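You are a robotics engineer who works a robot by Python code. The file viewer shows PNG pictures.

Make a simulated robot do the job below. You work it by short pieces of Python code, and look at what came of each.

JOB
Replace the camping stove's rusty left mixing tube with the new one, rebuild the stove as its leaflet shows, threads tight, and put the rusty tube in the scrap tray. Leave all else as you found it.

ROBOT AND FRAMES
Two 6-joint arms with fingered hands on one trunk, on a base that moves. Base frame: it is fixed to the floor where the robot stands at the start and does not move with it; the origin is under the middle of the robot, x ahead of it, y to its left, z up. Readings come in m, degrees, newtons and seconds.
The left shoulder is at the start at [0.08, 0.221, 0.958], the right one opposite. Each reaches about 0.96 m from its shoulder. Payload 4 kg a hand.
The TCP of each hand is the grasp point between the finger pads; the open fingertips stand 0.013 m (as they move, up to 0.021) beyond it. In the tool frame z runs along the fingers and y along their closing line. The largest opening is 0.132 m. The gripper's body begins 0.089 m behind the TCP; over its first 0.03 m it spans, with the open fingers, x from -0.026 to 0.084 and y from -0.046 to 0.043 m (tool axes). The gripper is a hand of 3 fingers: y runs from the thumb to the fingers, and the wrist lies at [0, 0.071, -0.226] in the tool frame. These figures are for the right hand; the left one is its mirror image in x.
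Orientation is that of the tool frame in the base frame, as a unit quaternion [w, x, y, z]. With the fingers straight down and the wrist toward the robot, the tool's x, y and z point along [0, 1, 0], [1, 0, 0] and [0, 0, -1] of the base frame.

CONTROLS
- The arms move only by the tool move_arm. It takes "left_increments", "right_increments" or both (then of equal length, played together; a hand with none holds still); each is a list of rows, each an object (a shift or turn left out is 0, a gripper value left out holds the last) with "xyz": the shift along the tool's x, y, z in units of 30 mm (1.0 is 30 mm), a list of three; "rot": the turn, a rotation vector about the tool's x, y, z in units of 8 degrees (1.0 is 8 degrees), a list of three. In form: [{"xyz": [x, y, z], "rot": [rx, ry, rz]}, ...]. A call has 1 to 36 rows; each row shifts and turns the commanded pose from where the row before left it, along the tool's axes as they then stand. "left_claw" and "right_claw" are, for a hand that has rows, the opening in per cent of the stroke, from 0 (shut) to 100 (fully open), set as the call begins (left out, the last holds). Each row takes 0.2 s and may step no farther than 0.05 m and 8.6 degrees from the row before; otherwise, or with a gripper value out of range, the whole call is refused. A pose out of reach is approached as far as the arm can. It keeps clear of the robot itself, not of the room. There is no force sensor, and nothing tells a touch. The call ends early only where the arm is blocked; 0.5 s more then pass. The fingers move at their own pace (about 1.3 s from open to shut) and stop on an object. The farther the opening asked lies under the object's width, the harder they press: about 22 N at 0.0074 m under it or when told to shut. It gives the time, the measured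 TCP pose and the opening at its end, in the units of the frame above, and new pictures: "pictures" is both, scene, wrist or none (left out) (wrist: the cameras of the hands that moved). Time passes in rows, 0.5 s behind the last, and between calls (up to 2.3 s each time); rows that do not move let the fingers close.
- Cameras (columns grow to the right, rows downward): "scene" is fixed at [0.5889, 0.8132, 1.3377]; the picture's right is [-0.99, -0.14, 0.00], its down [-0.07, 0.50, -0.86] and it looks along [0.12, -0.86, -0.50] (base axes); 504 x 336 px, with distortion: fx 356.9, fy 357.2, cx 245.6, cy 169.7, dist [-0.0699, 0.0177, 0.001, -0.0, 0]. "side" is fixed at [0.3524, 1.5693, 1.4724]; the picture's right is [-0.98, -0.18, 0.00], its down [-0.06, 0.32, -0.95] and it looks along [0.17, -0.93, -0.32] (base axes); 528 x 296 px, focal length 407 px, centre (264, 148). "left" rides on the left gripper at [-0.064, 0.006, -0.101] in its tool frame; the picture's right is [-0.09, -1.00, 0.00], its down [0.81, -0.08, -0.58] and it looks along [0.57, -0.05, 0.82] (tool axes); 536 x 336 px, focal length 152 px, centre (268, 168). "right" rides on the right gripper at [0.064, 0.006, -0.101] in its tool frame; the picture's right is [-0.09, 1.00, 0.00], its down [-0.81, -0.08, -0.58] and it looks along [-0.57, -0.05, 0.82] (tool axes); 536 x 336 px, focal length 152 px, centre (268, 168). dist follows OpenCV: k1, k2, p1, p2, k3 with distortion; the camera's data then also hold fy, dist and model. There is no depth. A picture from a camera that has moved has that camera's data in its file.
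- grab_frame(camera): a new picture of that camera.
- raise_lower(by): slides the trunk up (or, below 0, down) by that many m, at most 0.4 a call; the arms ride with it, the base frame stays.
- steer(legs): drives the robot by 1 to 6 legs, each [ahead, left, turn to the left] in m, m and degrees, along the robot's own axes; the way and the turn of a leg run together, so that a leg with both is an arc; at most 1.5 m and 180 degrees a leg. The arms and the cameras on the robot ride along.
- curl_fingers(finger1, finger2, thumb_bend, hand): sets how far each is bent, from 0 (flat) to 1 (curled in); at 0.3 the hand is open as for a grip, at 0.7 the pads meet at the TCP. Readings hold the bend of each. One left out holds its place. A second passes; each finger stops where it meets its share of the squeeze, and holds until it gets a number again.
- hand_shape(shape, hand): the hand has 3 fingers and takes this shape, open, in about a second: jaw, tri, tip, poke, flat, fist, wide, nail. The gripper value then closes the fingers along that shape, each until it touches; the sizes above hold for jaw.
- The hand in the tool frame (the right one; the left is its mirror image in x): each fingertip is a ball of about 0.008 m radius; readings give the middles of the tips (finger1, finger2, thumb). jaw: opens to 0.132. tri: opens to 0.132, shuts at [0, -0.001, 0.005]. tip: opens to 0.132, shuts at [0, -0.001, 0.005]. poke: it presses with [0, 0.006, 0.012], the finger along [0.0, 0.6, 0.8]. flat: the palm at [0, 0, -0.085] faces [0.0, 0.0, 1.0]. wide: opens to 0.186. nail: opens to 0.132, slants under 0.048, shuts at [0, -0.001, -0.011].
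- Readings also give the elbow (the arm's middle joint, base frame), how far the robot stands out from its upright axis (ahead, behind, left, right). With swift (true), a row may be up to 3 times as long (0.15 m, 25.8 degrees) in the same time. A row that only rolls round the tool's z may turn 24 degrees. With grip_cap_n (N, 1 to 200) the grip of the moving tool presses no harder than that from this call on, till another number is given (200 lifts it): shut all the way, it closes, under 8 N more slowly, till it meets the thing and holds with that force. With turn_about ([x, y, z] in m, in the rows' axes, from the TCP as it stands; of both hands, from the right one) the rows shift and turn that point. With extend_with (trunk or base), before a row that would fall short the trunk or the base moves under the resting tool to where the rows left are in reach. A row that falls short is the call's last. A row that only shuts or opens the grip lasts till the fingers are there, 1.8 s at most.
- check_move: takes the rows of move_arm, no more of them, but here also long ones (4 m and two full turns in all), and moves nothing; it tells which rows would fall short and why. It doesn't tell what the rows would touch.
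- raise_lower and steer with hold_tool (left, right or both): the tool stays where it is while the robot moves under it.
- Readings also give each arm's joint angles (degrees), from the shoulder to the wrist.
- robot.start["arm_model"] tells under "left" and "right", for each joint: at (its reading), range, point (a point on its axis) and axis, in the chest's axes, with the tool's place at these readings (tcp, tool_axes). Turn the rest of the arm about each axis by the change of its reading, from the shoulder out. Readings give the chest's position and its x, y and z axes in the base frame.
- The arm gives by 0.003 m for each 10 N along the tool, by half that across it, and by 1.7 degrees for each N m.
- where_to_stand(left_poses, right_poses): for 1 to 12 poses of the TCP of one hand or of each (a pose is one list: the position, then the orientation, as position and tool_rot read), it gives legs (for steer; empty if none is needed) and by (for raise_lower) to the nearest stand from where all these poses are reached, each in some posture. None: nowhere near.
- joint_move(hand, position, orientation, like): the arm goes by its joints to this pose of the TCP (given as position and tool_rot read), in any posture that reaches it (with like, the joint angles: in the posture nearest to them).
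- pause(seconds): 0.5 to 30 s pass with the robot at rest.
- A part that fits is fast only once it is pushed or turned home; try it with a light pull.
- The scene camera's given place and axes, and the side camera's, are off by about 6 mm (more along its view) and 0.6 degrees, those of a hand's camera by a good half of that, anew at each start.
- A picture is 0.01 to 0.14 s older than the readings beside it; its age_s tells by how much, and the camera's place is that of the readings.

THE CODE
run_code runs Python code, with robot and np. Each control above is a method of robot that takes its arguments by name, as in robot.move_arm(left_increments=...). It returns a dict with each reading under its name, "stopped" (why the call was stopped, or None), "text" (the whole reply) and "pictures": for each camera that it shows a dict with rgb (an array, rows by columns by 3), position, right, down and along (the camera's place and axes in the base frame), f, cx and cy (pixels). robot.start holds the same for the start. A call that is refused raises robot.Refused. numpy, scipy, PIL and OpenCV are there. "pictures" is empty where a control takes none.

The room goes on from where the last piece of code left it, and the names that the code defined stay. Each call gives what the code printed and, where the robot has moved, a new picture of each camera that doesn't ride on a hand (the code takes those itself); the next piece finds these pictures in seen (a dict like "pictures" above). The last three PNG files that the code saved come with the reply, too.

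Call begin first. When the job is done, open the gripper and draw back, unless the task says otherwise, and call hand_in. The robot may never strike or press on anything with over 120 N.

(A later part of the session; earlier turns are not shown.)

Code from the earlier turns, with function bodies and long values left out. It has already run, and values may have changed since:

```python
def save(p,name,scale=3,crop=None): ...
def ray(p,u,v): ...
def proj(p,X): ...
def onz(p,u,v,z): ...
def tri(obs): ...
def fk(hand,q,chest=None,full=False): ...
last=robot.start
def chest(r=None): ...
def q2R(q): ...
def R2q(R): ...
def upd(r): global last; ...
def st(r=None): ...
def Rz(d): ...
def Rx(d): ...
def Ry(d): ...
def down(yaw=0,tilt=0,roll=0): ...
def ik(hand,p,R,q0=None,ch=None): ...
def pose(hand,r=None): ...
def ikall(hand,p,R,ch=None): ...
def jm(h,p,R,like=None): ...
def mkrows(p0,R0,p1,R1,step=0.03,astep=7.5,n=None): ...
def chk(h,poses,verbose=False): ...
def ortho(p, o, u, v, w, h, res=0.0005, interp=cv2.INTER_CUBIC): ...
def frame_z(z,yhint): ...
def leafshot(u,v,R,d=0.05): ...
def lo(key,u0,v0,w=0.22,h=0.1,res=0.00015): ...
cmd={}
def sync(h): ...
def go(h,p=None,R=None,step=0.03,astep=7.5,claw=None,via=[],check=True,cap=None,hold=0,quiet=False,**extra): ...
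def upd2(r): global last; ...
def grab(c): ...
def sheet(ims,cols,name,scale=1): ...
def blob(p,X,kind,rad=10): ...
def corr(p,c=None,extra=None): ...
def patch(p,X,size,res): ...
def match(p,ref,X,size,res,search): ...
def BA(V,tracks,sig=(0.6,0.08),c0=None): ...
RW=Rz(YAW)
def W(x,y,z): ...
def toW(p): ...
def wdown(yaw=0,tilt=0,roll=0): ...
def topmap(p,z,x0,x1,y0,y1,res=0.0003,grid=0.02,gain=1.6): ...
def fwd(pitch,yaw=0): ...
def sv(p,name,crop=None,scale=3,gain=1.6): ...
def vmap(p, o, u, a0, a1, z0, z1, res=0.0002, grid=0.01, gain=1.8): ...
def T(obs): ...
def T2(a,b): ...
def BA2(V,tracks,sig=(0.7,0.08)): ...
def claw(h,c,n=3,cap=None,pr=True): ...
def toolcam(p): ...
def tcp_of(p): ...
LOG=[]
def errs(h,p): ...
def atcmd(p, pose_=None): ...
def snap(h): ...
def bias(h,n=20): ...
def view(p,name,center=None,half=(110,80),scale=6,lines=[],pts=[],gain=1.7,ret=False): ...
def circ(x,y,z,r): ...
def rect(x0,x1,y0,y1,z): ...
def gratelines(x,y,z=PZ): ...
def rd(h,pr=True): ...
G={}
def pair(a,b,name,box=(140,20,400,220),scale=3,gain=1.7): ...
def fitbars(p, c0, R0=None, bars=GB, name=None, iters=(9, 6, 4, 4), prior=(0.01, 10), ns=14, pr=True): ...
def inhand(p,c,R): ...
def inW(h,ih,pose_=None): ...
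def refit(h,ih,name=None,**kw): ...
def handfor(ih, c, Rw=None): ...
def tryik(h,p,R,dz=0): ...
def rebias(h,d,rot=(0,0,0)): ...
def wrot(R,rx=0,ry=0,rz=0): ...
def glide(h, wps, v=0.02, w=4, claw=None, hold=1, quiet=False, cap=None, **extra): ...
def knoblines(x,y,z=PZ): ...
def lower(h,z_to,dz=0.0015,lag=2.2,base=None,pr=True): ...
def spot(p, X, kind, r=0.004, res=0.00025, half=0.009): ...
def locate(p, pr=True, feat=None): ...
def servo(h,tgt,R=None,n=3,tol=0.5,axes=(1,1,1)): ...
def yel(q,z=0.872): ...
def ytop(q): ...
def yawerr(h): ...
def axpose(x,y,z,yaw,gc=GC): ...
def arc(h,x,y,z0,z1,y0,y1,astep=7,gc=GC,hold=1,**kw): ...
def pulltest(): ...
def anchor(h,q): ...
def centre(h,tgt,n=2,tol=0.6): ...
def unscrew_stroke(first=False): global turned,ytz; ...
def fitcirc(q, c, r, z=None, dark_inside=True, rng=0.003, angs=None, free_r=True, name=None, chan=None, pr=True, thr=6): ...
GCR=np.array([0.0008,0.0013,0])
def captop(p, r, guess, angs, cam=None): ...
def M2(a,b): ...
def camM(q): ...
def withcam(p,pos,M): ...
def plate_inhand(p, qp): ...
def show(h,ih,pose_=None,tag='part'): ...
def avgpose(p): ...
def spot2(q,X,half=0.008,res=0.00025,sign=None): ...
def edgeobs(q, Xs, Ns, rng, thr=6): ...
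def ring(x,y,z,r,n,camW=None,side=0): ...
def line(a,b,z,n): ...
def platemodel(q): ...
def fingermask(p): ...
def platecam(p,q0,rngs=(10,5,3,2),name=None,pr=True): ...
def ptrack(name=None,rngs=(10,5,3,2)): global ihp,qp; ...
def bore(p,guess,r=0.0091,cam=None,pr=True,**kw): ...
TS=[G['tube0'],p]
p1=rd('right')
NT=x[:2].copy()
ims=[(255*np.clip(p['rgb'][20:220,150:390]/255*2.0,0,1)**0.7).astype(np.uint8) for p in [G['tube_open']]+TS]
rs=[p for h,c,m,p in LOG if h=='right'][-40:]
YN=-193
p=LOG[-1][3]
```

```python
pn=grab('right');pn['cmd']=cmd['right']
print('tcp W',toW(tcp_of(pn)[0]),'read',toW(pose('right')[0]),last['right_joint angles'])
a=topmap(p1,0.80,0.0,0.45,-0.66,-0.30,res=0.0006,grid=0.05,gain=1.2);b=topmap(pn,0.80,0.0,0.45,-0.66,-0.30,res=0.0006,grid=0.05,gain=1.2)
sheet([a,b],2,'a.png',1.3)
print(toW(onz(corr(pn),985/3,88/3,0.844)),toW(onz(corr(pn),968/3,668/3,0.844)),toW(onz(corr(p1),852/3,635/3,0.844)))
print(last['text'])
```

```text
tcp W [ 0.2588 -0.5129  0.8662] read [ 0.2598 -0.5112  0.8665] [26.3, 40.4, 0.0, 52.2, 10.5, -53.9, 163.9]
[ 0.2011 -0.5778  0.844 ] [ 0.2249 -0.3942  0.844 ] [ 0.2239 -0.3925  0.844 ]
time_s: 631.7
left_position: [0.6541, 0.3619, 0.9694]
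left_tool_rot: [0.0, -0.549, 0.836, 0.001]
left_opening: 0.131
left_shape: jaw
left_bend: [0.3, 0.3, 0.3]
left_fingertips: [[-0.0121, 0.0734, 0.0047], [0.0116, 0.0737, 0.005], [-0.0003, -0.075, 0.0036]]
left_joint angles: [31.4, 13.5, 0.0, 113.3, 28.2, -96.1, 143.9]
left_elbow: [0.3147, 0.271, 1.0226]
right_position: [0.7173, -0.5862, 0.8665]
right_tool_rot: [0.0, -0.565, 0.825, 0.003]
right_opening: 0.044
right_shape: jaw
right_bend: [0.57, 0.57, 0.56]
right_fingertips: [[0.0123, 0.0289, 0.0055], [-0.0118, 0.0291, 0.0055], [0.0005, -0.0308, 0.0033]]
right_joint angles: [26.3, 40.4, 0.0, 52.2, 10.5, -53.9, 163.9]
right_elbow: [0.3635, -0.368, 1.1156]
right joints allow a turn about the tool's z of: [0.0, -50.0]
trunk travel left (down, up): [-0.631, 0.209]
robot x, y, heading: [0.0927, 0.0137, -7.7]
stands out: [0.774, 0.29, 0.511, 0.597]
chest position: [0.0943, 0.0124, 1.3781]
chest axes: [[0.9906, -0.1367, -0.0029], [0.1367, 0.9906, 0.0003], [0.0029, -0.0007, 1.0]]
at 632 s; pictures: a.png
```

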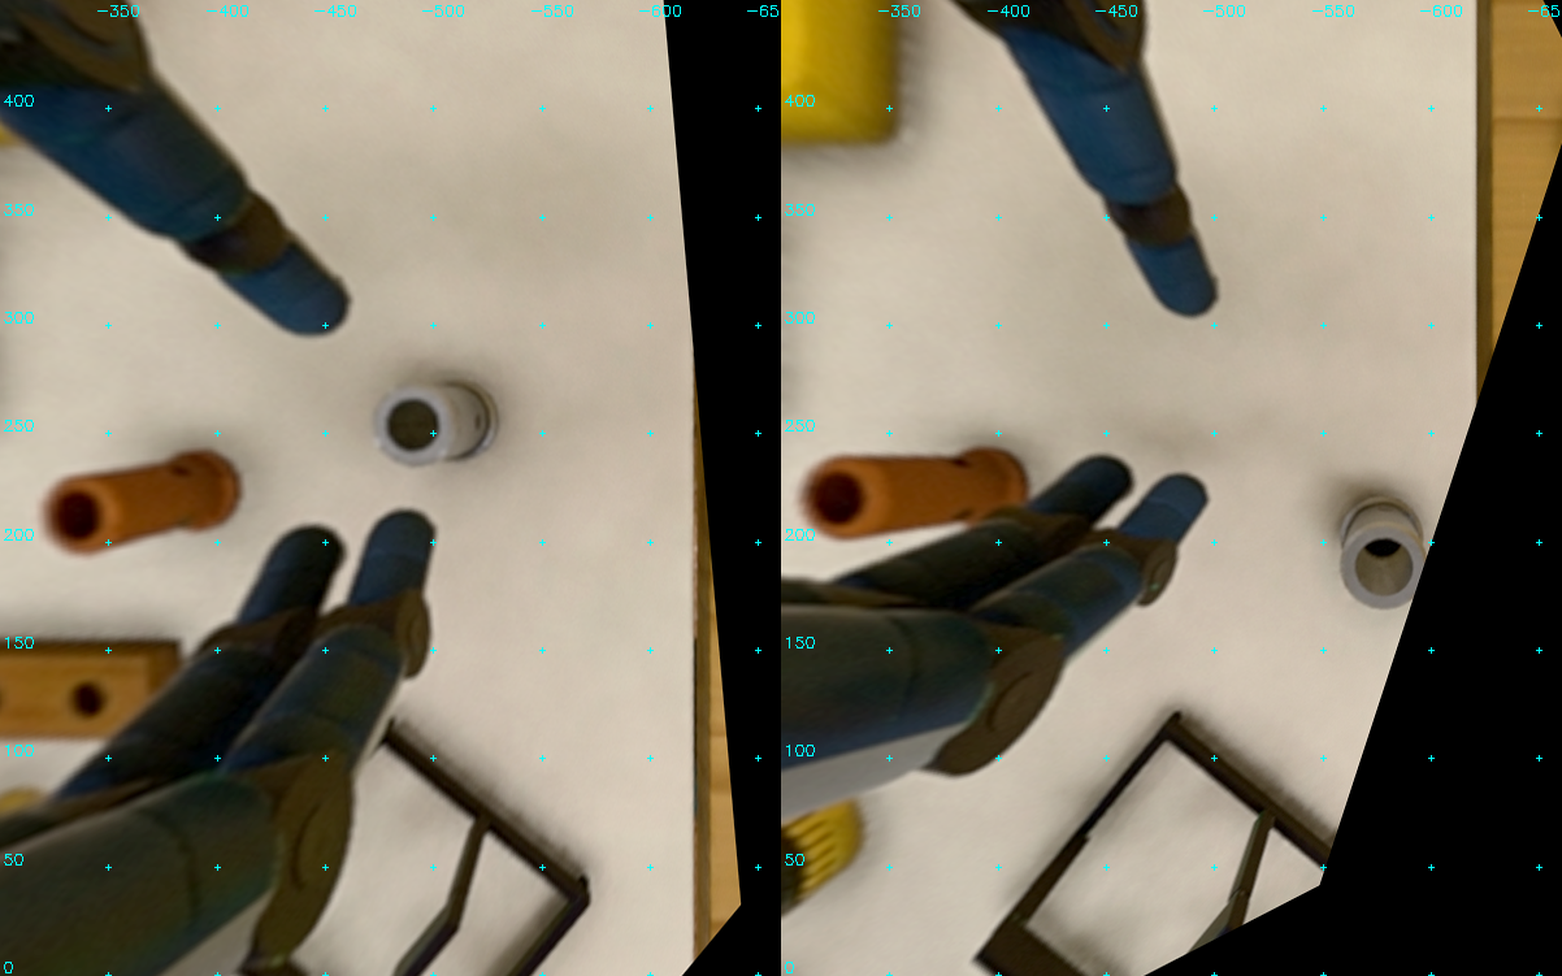

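```python
x,c=bore(pn,(0.2011,-0.5778,0.844),rng=0.003,angs=np.arange(0,360,5))
NT=np.array([0.2011,-0.5778])
for yaw in (-145,-160,-170,-180,-195,-205,-215):
    print(yaw,[tryik('right',*axpose(*NT,z,yaw,GCR)) for z in (0.83,0.95)])
go('right',cmd['right'][0]+[0,0,0.035],hold=0,quiet=True)
go('right',*axpose(*NT,0.90,-193,GCR),step=0.02,hold=1)
p1=rd('right')
view(atcmd(p1),'a.png',W(*NT,0.83),(60,50),10,[circ(*NT,0.844,0.0091),circ(*NT,0.844,0.0147)],gain=1.2)
sv(p1,'b.png',gain=1.2)
```

```text
bore on plane [ 201.9 -575.6    9.8] by size [ 204.6 -575.3  852.8]
-145 [([38.0, 51.0, 0.0, 25.0, 41.0, -68.0, 94.0], 0.0), ([38.0, 46.0, 0.0, 55.0, 38.0, -88.0, 111.0], 0.0)]
-160 [([37.0, 44.0, 0.0, 38.0, 37.0, -63.0, 112.0], 0.0), ([37.0, 43.0, 0.0, 61.0, 33.0, -81.0, 125.0], 0.0)]
-170 [([36.0, 41.0, 0.0, 44.0, 33.0, -59.0, 124.0], 0.0), ([36.0, 41.0, 0.0, 65.0, 28.0, -77.0, 135.0], 0.0)]
-180 [([36.0, 39.0, 0.0, 48.0, 27.0, -55.0, 136.0], 0.0), ([36.0, 40.0, 0.0, 67.0, 23.0, -74.0, 145.0], 0.0)]
-195 [([34.0, 37.0, 0.0, 51.0, 15.0, -51.0, 156.0], 0.0), ([34.0, 38.0, 0.0, 70.0, 13.0, -70.0, 161.0], 0.0)]
-205 [([33.0, 37.0, 0.0, 52.0, 6.0, -49.0, 170.0], 0.0), ([33.0, 38.0, 0.0, 71.0, 5.0, -69.0, 172.0], 0.005)]
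-215 [([34.0, 36.0, 0.0, 52.0, 8.0, -49.0, 172.0], 0.141), ([33.0, 37.0, 0.0, 71.0, 6.0, -68.0, 172.0], 0.177)]
right at [ 0.6512 -0.6437  0.8988] err mm [-0.  -0.3 -1.2] rot err [0.3 0.2 0. ] open 0.044 t 634.3
 cmd [ 202.5 -577.3  900. ] err [-0.8 -0.7 -0.9] rot [0.26 0.24 0.11] open 0.044 chest z 1.377 t 634.3
a.png crop 209 80 scale 10
at 634 s; pictures: scene, side, a.png, b.png
```

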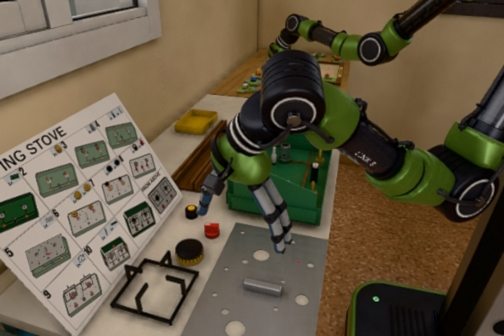

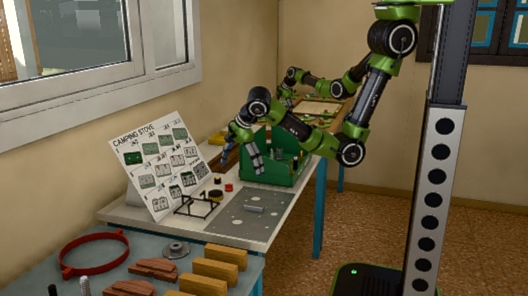

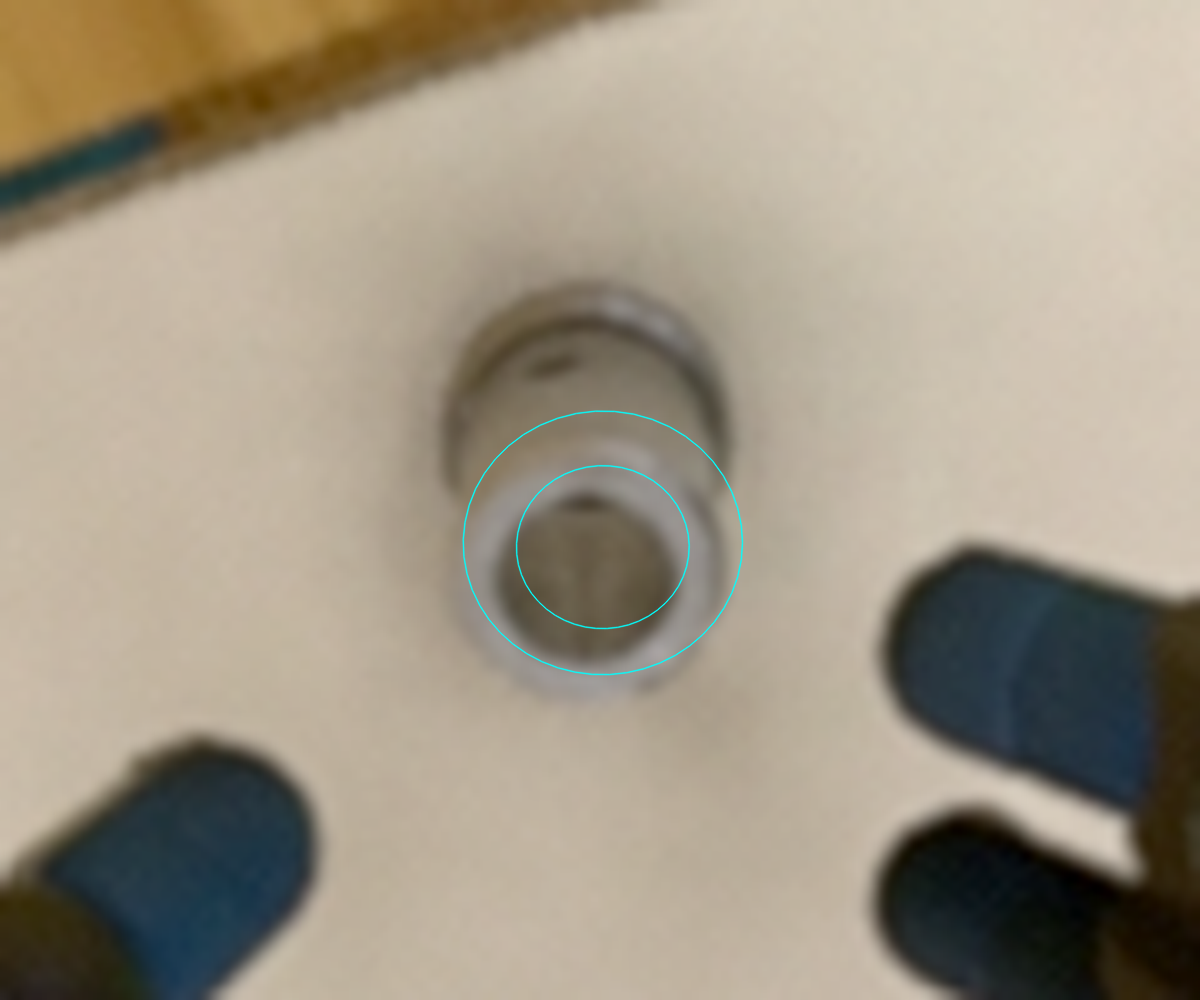

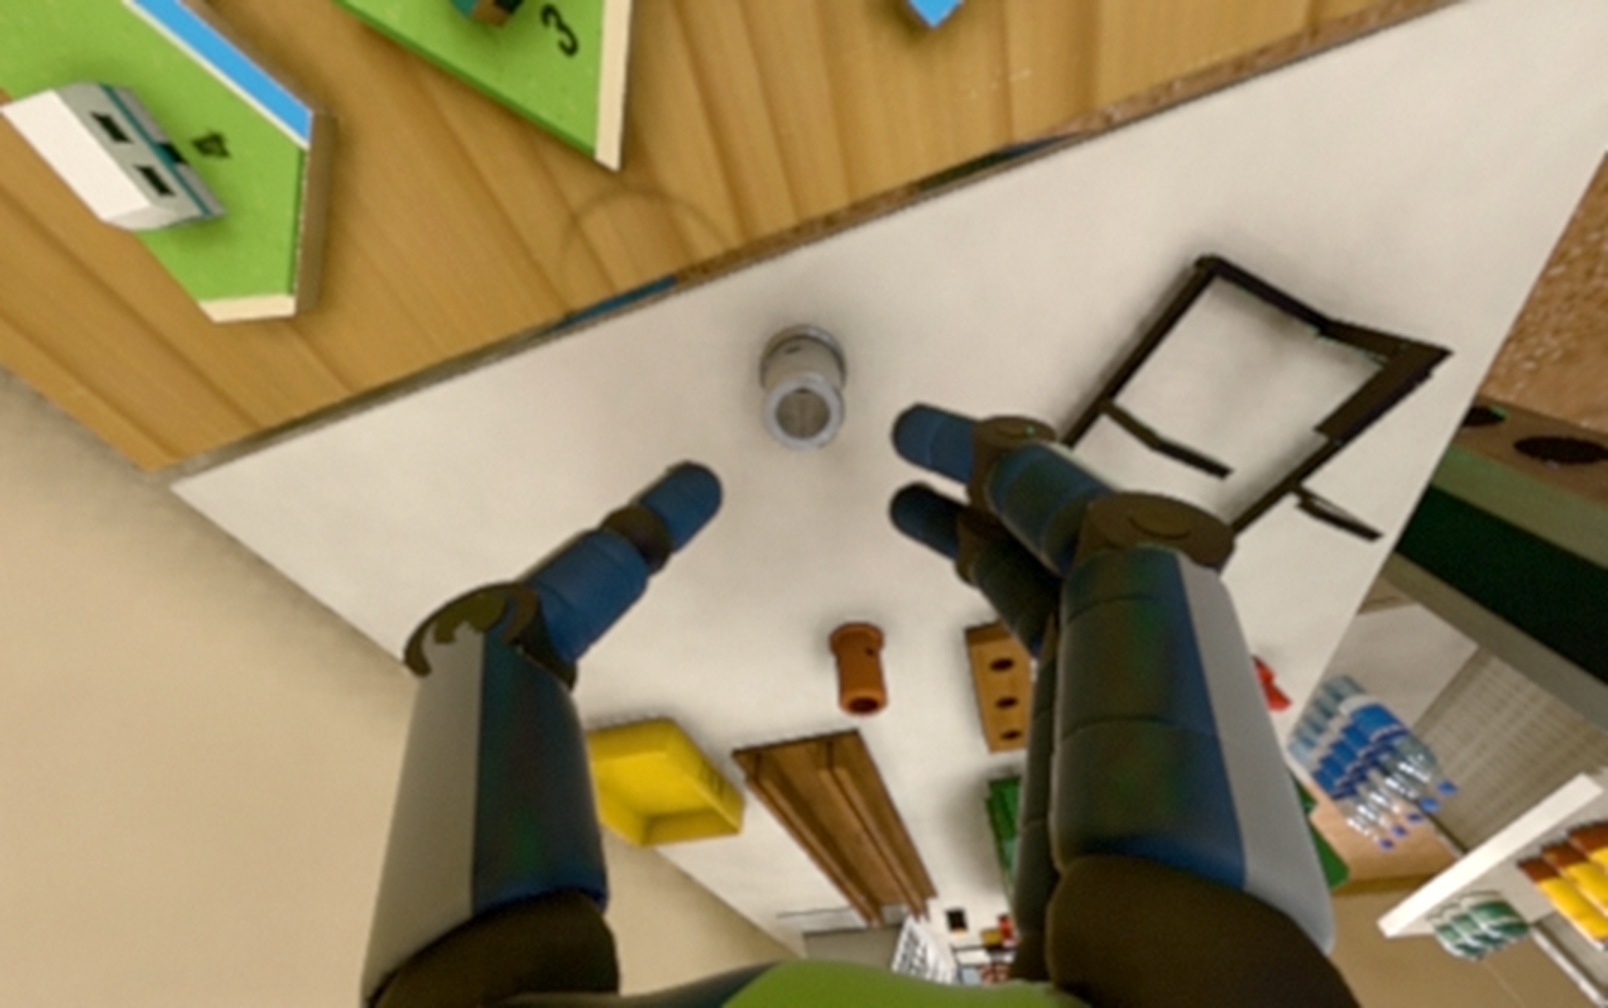

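```python
x,c=bore(p1,(0.2035,-0.5752,0.844));NT=x[:2].copy()
YN=-199
go('right',*axpose(*NT,0.868,YN,GCR),step=0.015,hold=1,quiet=True)
p=rd('right')
view(atcmd(p),'a.png',W(*NT,0.83),(80,60),8,[circ(*NT,0.844,0.0091),circ(*NT,0.844,0.0147)],gain=1.2)
def bore_tool(p,guess=(0.0008,0.0013,-0.014)):
    # bore circle in the tool frame, on the plane z=guess[2]
    t,R=p['cmd'];g=toW(t+R@np.array(guess));x,c=bore(p,g,pr=False)
    return (R.T@(W(x[0],x[1],g[2])-t)*1000).round(1),round(x[2]*1000,2)
for k,pp in [('tube_open',G['tube_open']),('tube0',TS[0]),('ts7',TS[7]),('park',G['rusty_park'])]: print(k,bore_tool(pp))
print('now',bore_tool(p,(0.0008,0.0013,0.023)))
```

```text
bore on plane [ 204.  -574.8    9.7] by size [ 202.6 -578.9  853.6]
 cmd [ 205.4 -574.5  868. ] err [-1.4  0.5 -0.8] rot [-0.26  0.11  0.2 ] open 0.044 chest z 1.377 t 635.4
a.png crop 189 82 scale 8
tube_open (array([  1.2,   1.1, -14. ]), np.float64(9.25))
tube0 (array([  1.4,   2.5, -14. ]), np.float64(9.34))
ts7 (array([  2. ,   2.1, -14. ]), np.float64(9.45))
park (array([  1.6,   1.4, -14. ]), np.float64(9.59))
now (array([ 1.6,  0.8, 23. ]), np.float64(9.64))
at 635 s; pictures: scene, side, a.png
```

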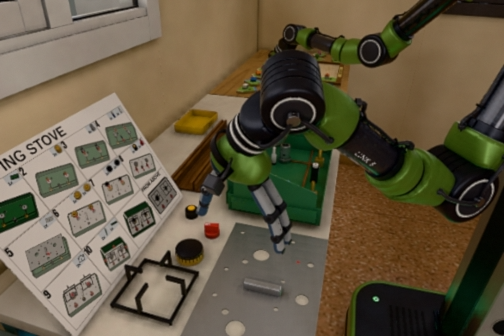

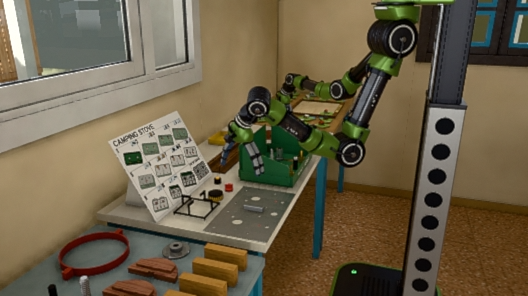

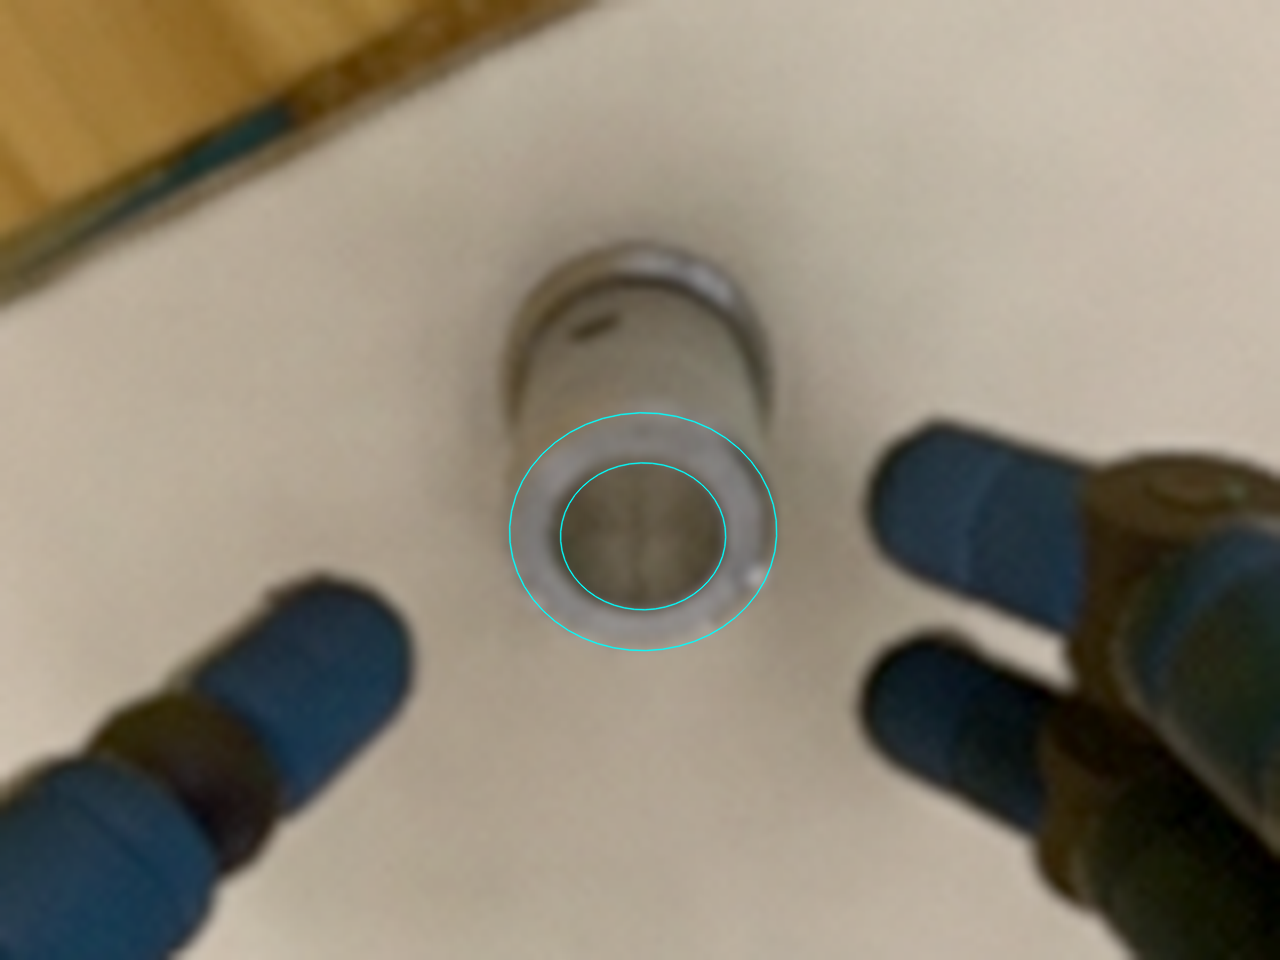

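```python
go('right',*axpose(*NT,0.8315,YN,GCR),step=0.012,hold=1,quiet=True)
p=rd('right');print('now',bore_tool(p))
pair(G['tube_open'],p,'a.png',box=(170,60,370,220),scale=4,gain=1.5)
```

```text
cmd [ 205.4 -574.5  831.5] err [-1.5  0.6 -0.2] rot [-0.2   0.14  0.12] open 0.044 chest z 1.377 t 636.7
now (array([  2.2,   1.5, -14. ]), np.float64(9.54))
at 637 s; pictures: scene, side, a.png
```

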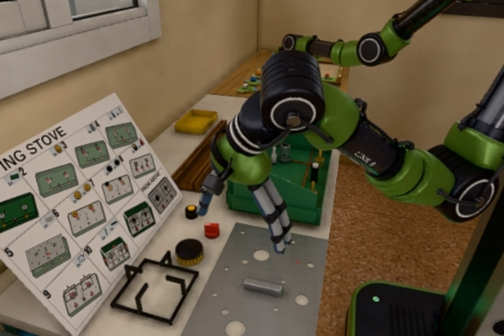

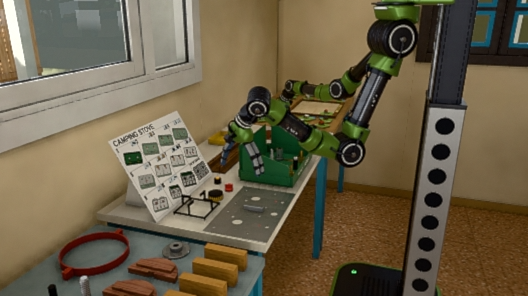

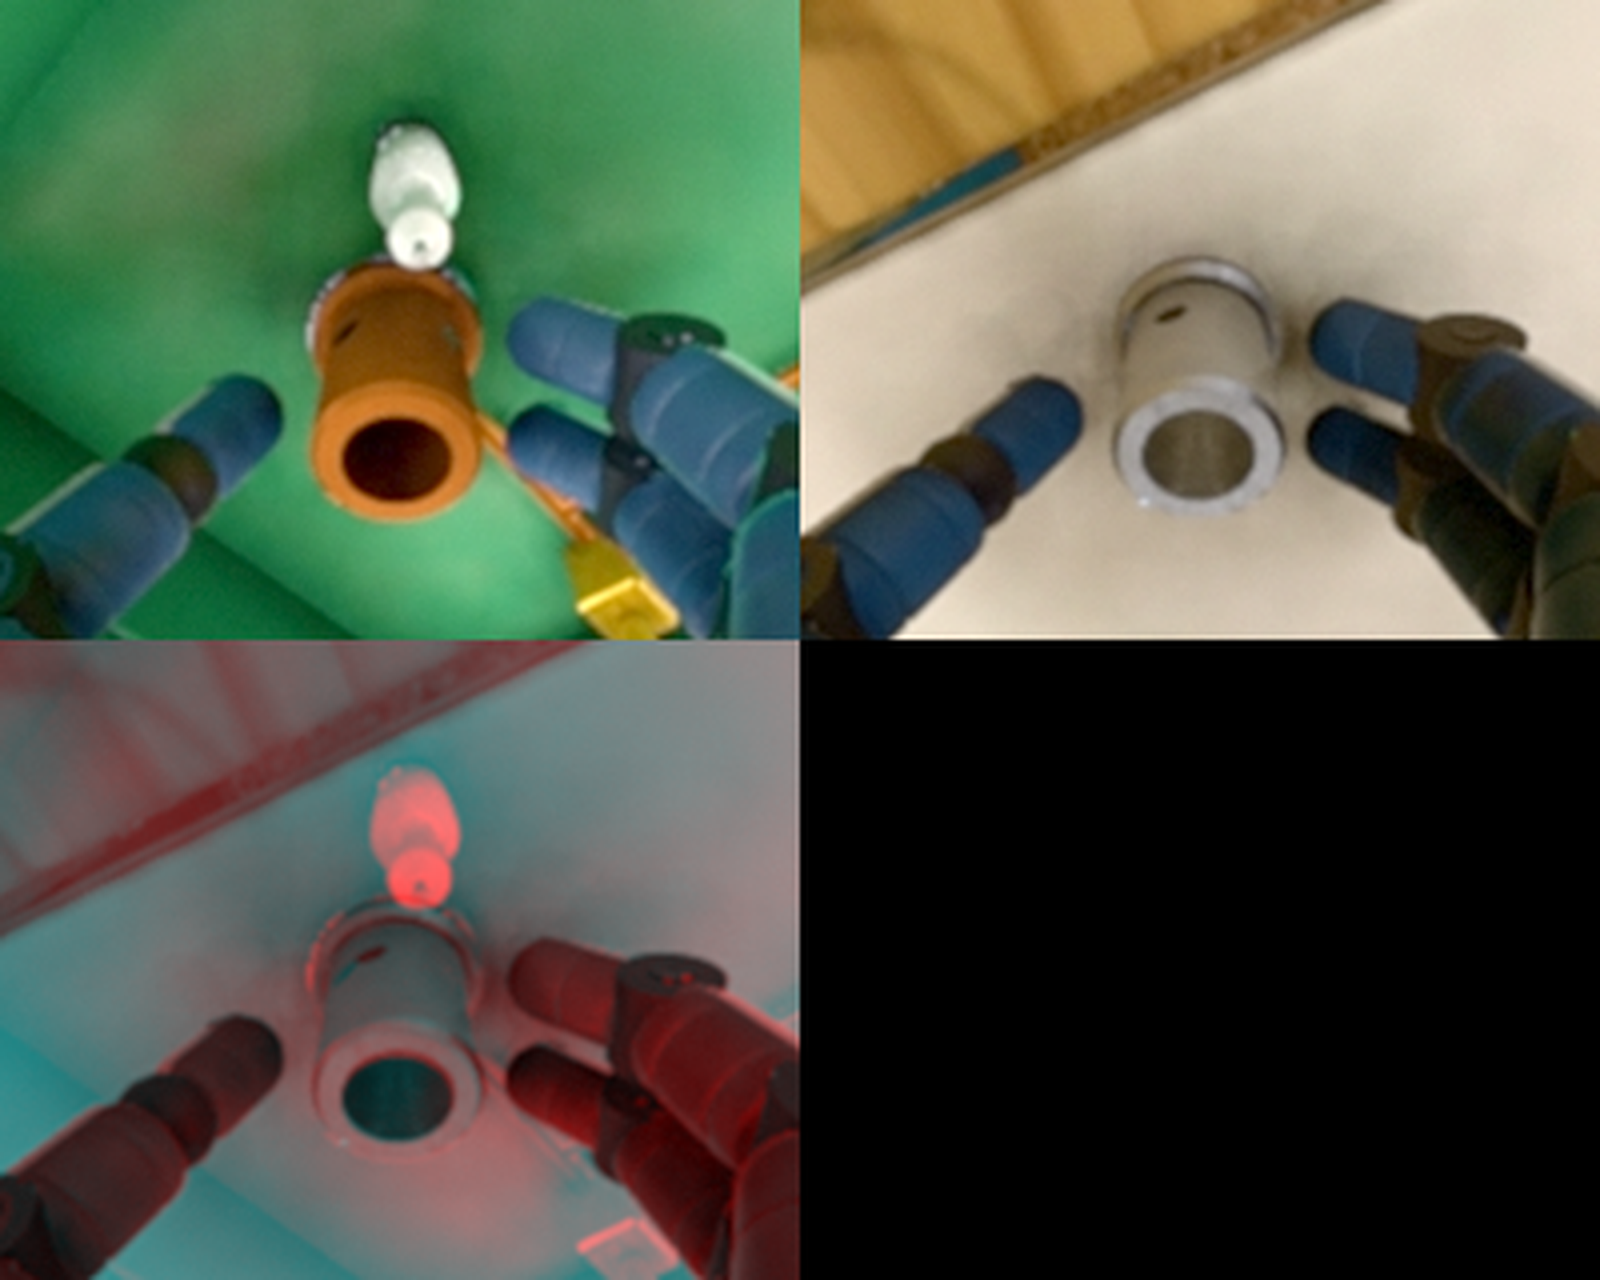

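```python
go('right',*axpose(*NT,0.8305,YN,GCR),hold=1,quiet=True,check=False)
claw('right',0,3)
p0=rd('right');print('closed',bore_tool(p0))
go('right',cmd['right'][0]+[0,0,0.02],step=0.007,hold=1,quiet=True,check=False)
p=rd('right');print('lifted',bore_tool(p))
pair(TS[7],p,'a.png',box=(170,60,370,220),scale=4,gain=1.5)
```

```text
right claw 0 open 0.0228 tips [[11.4, 19.3, 4.6], [-12.0, 14.6, 4.2], [-0.3, -18.8, 3.3]] bend [0.63, 0.67, 0.62] t 638.9
 cmd [ 205.4 -574.5  830.5] err [ 0.6  0.2 -0.9] rot [-0.25  0.18  0.16] open 0.0228 chest z 1.3769 t 638.9
closed (array([  3.1,   2.4, -14. ]), np.float64(9.88))
 cmd [ 205.4 -574.5  850.5] err [ 1.   1.5 -1. ] rot [-0.23  0.18  0.19] open 0.0231 chest z 1.377 t 640.0
lifted (array([  3. ,   2.5, -14. ]), np.float64(9.86))
at 640 s; pictures: scene, side, a.png
```

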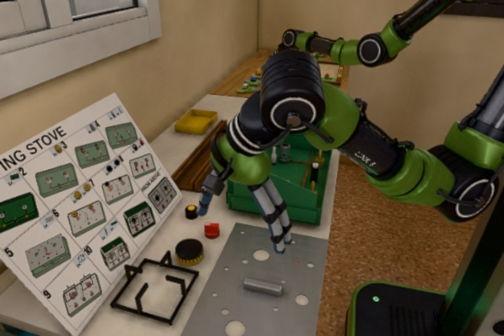

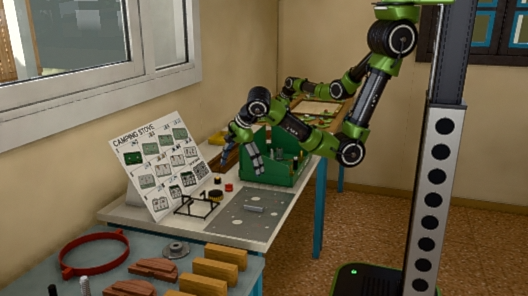

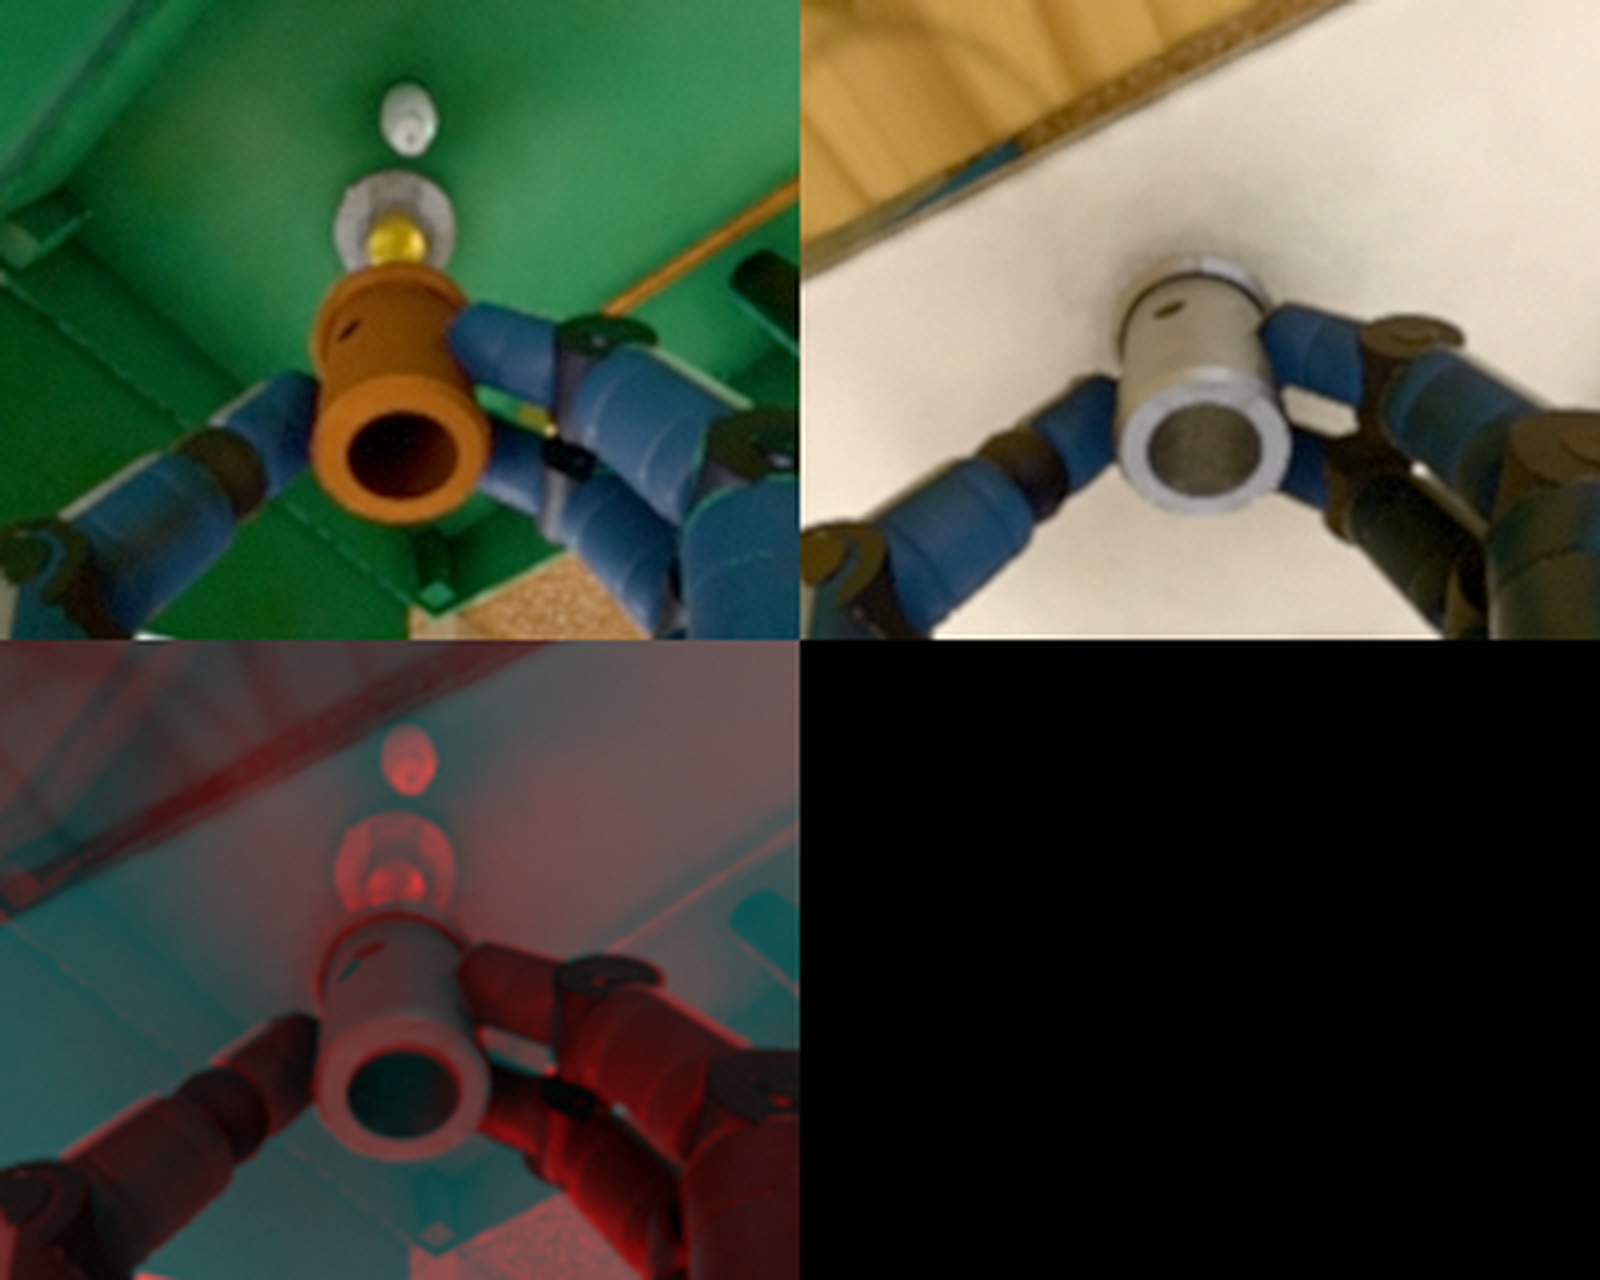

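```python
pR,RR=TS[7]['cmd']
c0=cmd['right']
glide('right',[(c0[0]+[0,0,0.08],None),(W(0.18,-0.48,1.01),wdown(-180)),(W(0.10,-0.2,1.02),wdown(-145)),(pR+[0,0,0.085],RR)],v=0.03,w=5)
p=rd('right');print(bore_tool(p))
glide('right',[(pR,RR)],v=0.015)
p=rd('right');print(bore_tool(p))
pair(TS[7],p,'a.png',box=(170,60,370,220),scale=4,gain=1.7)
```

```text
right at [0.6231 0.0351 1.0152] err mm [ 1.1 -0.5  2.2] rot err [ 0.3  0.2 -0.1] open 0.0231 t 647.3
 cmd [  76.4   90.6 1013. ] err [ 0.6 -0.4  2.5] rot [ 0.24  0.26 -0.07] open 0.0231 chest z 1.3785 t 647.3
(array([  3.3,   2.5, -14. ]), np.float64(9.77))
right at [0.6246 0.0361 0.9294] err mm [2.6 0.5 1.4] rot err [ 0.3  0.2 -0.1] open 0.0221 t 649.8
 cmd [ 76.4  90.6 928. ] err [1.8 0.5 1.2] rot [ 0.27  0.27 -0.06] open 0.0221 chest z 1.3785 t 649.8
(array([  2.8,   2.6, -14. ]), np.float64(9.65))
at 650 s; pictures: scene, side, a.png
```

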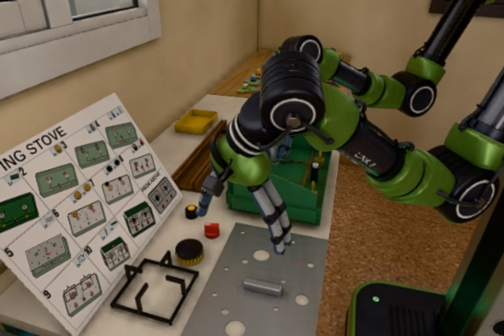

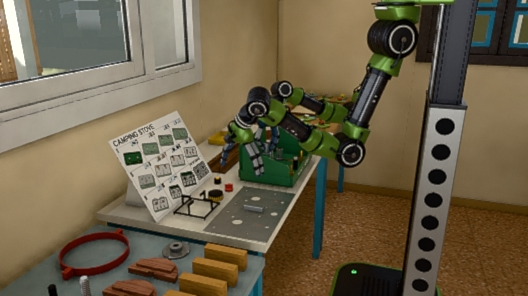

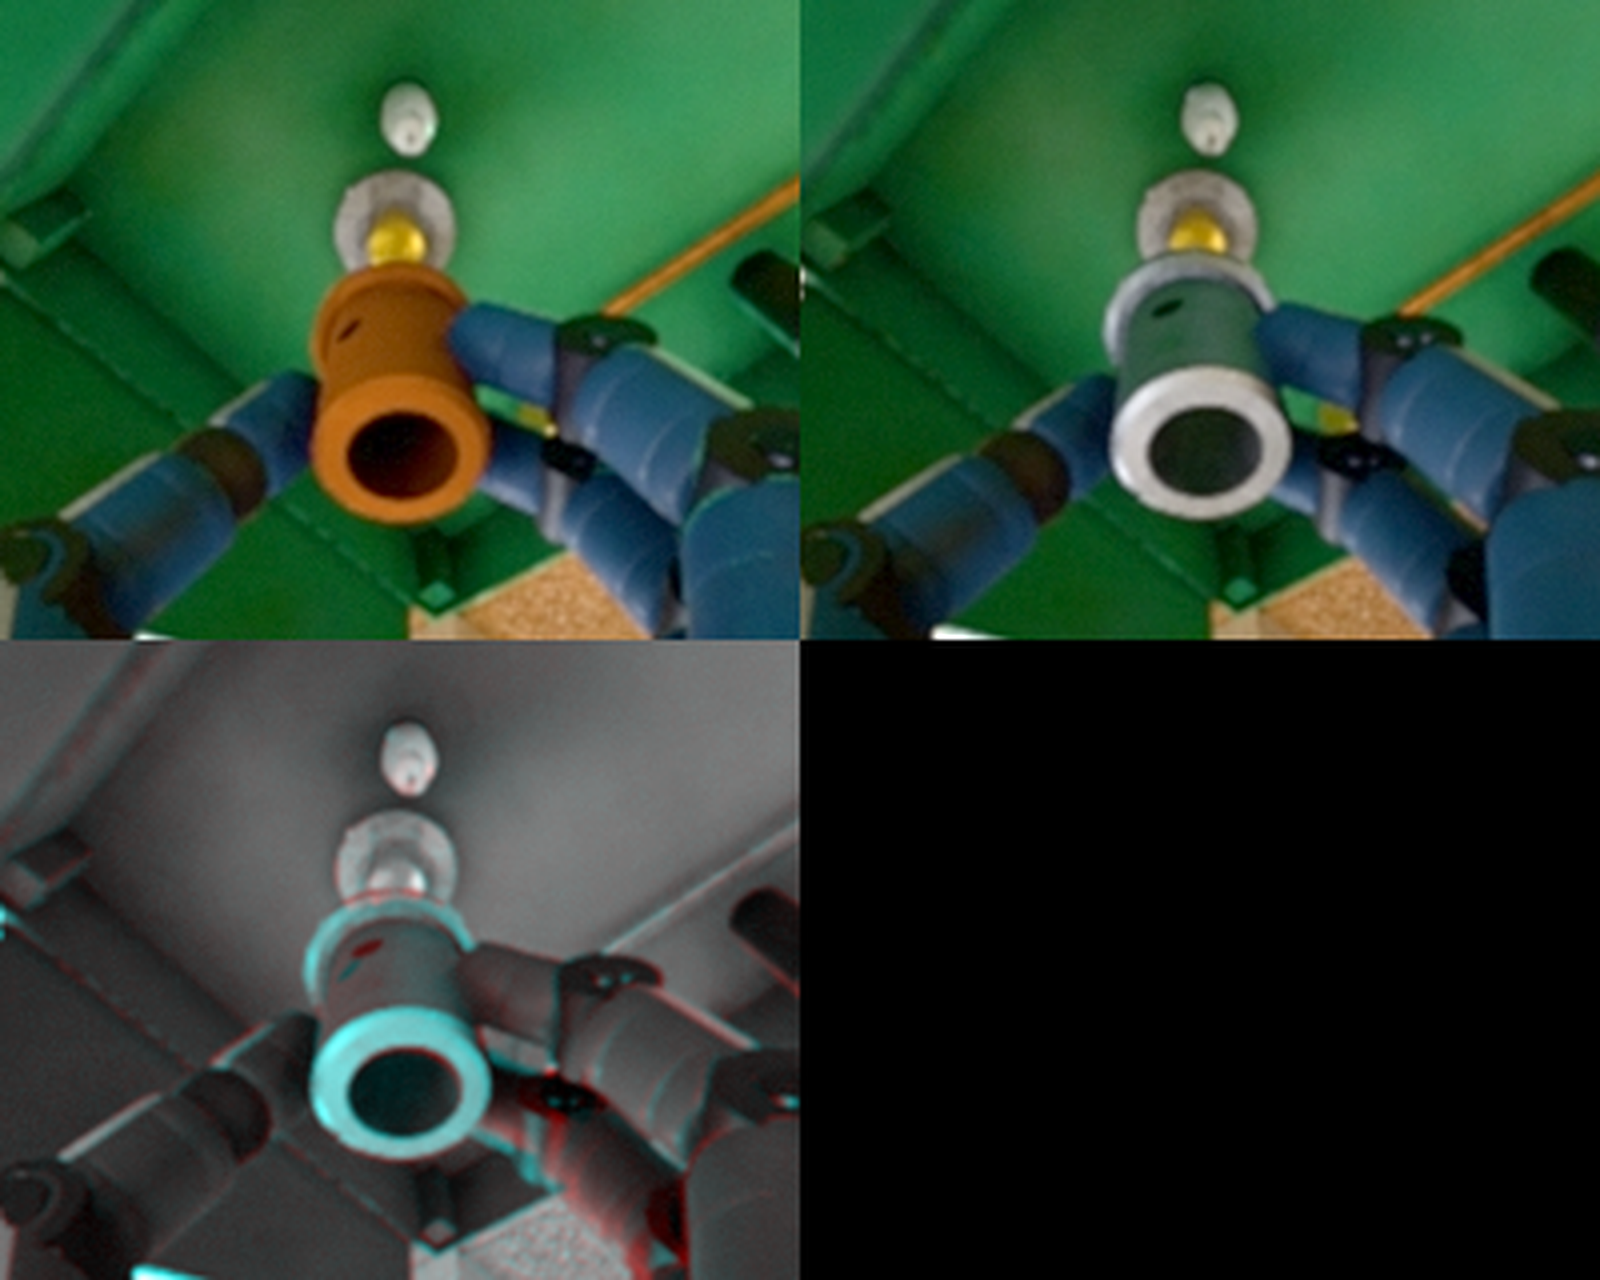

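```python
def flange(p,chan,r=0.018,zt=0.030,angs=None,name=None,free=True,guess=(0.002,0.0015)):
    t,R=p['cmd'];g=toW(t+R@np.array([guess[0],guess[1],zt]))
    ax=RW.T@R[:,0];a0=np.degrees(np.arctan2(ax[1],ax[0]))
    x=fitcirc(atcmd(p),g,r,dark_inside=False,rng=0.003,angs=a0+np.arange(-50,100,4) if angs is None else a0+angs,free_r=free,chan=chan,pr=False,name=name,thr=4)
    return (R.T@(W(x[0],x[1],g[2])-t)*1000).round(1),round(x[2]*1000,2)
rus=lambda im:im[...,0]-im[...,1]*0.8
nw=lambda im:im[...,2]
for k,pp in [('open',G['tube_open'])]+list(enumerate(TS)): print(k,flange(pp,rus),flange(pp,rus,free=False))
print('new',flange(p,nw,name='a.png'),flange(p,nw,free=False))
flange(TS[7],rus,name='b.png')
# seat
for pp in (TS[7],p):
    print(fitcirc(atcmd(pp),(0.0769,0.0906,0.818),0.021,dark_inside=False,angs=-35+np.arange(-100,100,5),chan=nw,pr=False,name='c.png'))
```

```text
open (array([ 2.1,  0.5, 30. ]), np.float64(19.4)) (array([ 2.2, -1.1, 30. ]), np.float64(18.0))
0 (array([ 2.2,  1. , 30. ]), np.float64(19.76)) (array([ 3.2, -0.5, 30. ]), np.float64(18.0))
1 (array([ 2. , -0.3, 30. ]), np.float64(18.1)) (array([ 2.1, -0.3, 30. ]), np.float64(18.0))
2 (array([-0.6,  1.8, 30. ]), np.float64(20.44)) (array([ 1.7, -0.4, 30. ]), np.float64(18.0))
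3 (array([-0.5,  1.7, 30. ]), np.float64(20.24)) (array([ 1.7, -0.1, 30. ]), np.float64(18.0))
4 (array([-0.4,  1.4, 30. ]), np.float64(19.82)) (array([ 1.4,  0.4, 30. ]), np.float64(18.0))
5 (array([-0.5,  1.5, 30. ]), np.float64(19.86)) (array([ 1.3,  0.1, 30. ]), np.float64(18.0))
6 (array([-0.1,  1.2, 30. ]), np.float64(19.55)) (array([ 1.9,  0.5, 30. ]), np.float64(18.0))
7 (array([-0.6,  1.3, 30. ]), np.float64(20.13)) (array([ 1.4, -0.2, 30. ]), np.float64(18.0))
a.png crop 198 90 scale 10
new (array([ 2.1,  0.3, 30. ]), np.float64(19.99)) (array([ 3.7, -1.2, 30. ]), np.float64(18.0))
b.png crop 199 92 scale 10
c.png crop 198 63 scale 10
[0.0769 0.0892 0.0201]
c.png crop 199 63 scale 10
[0.0767 0.0885 0.0198]
at 650 s; pictures: a.png, b.png, c.png
```

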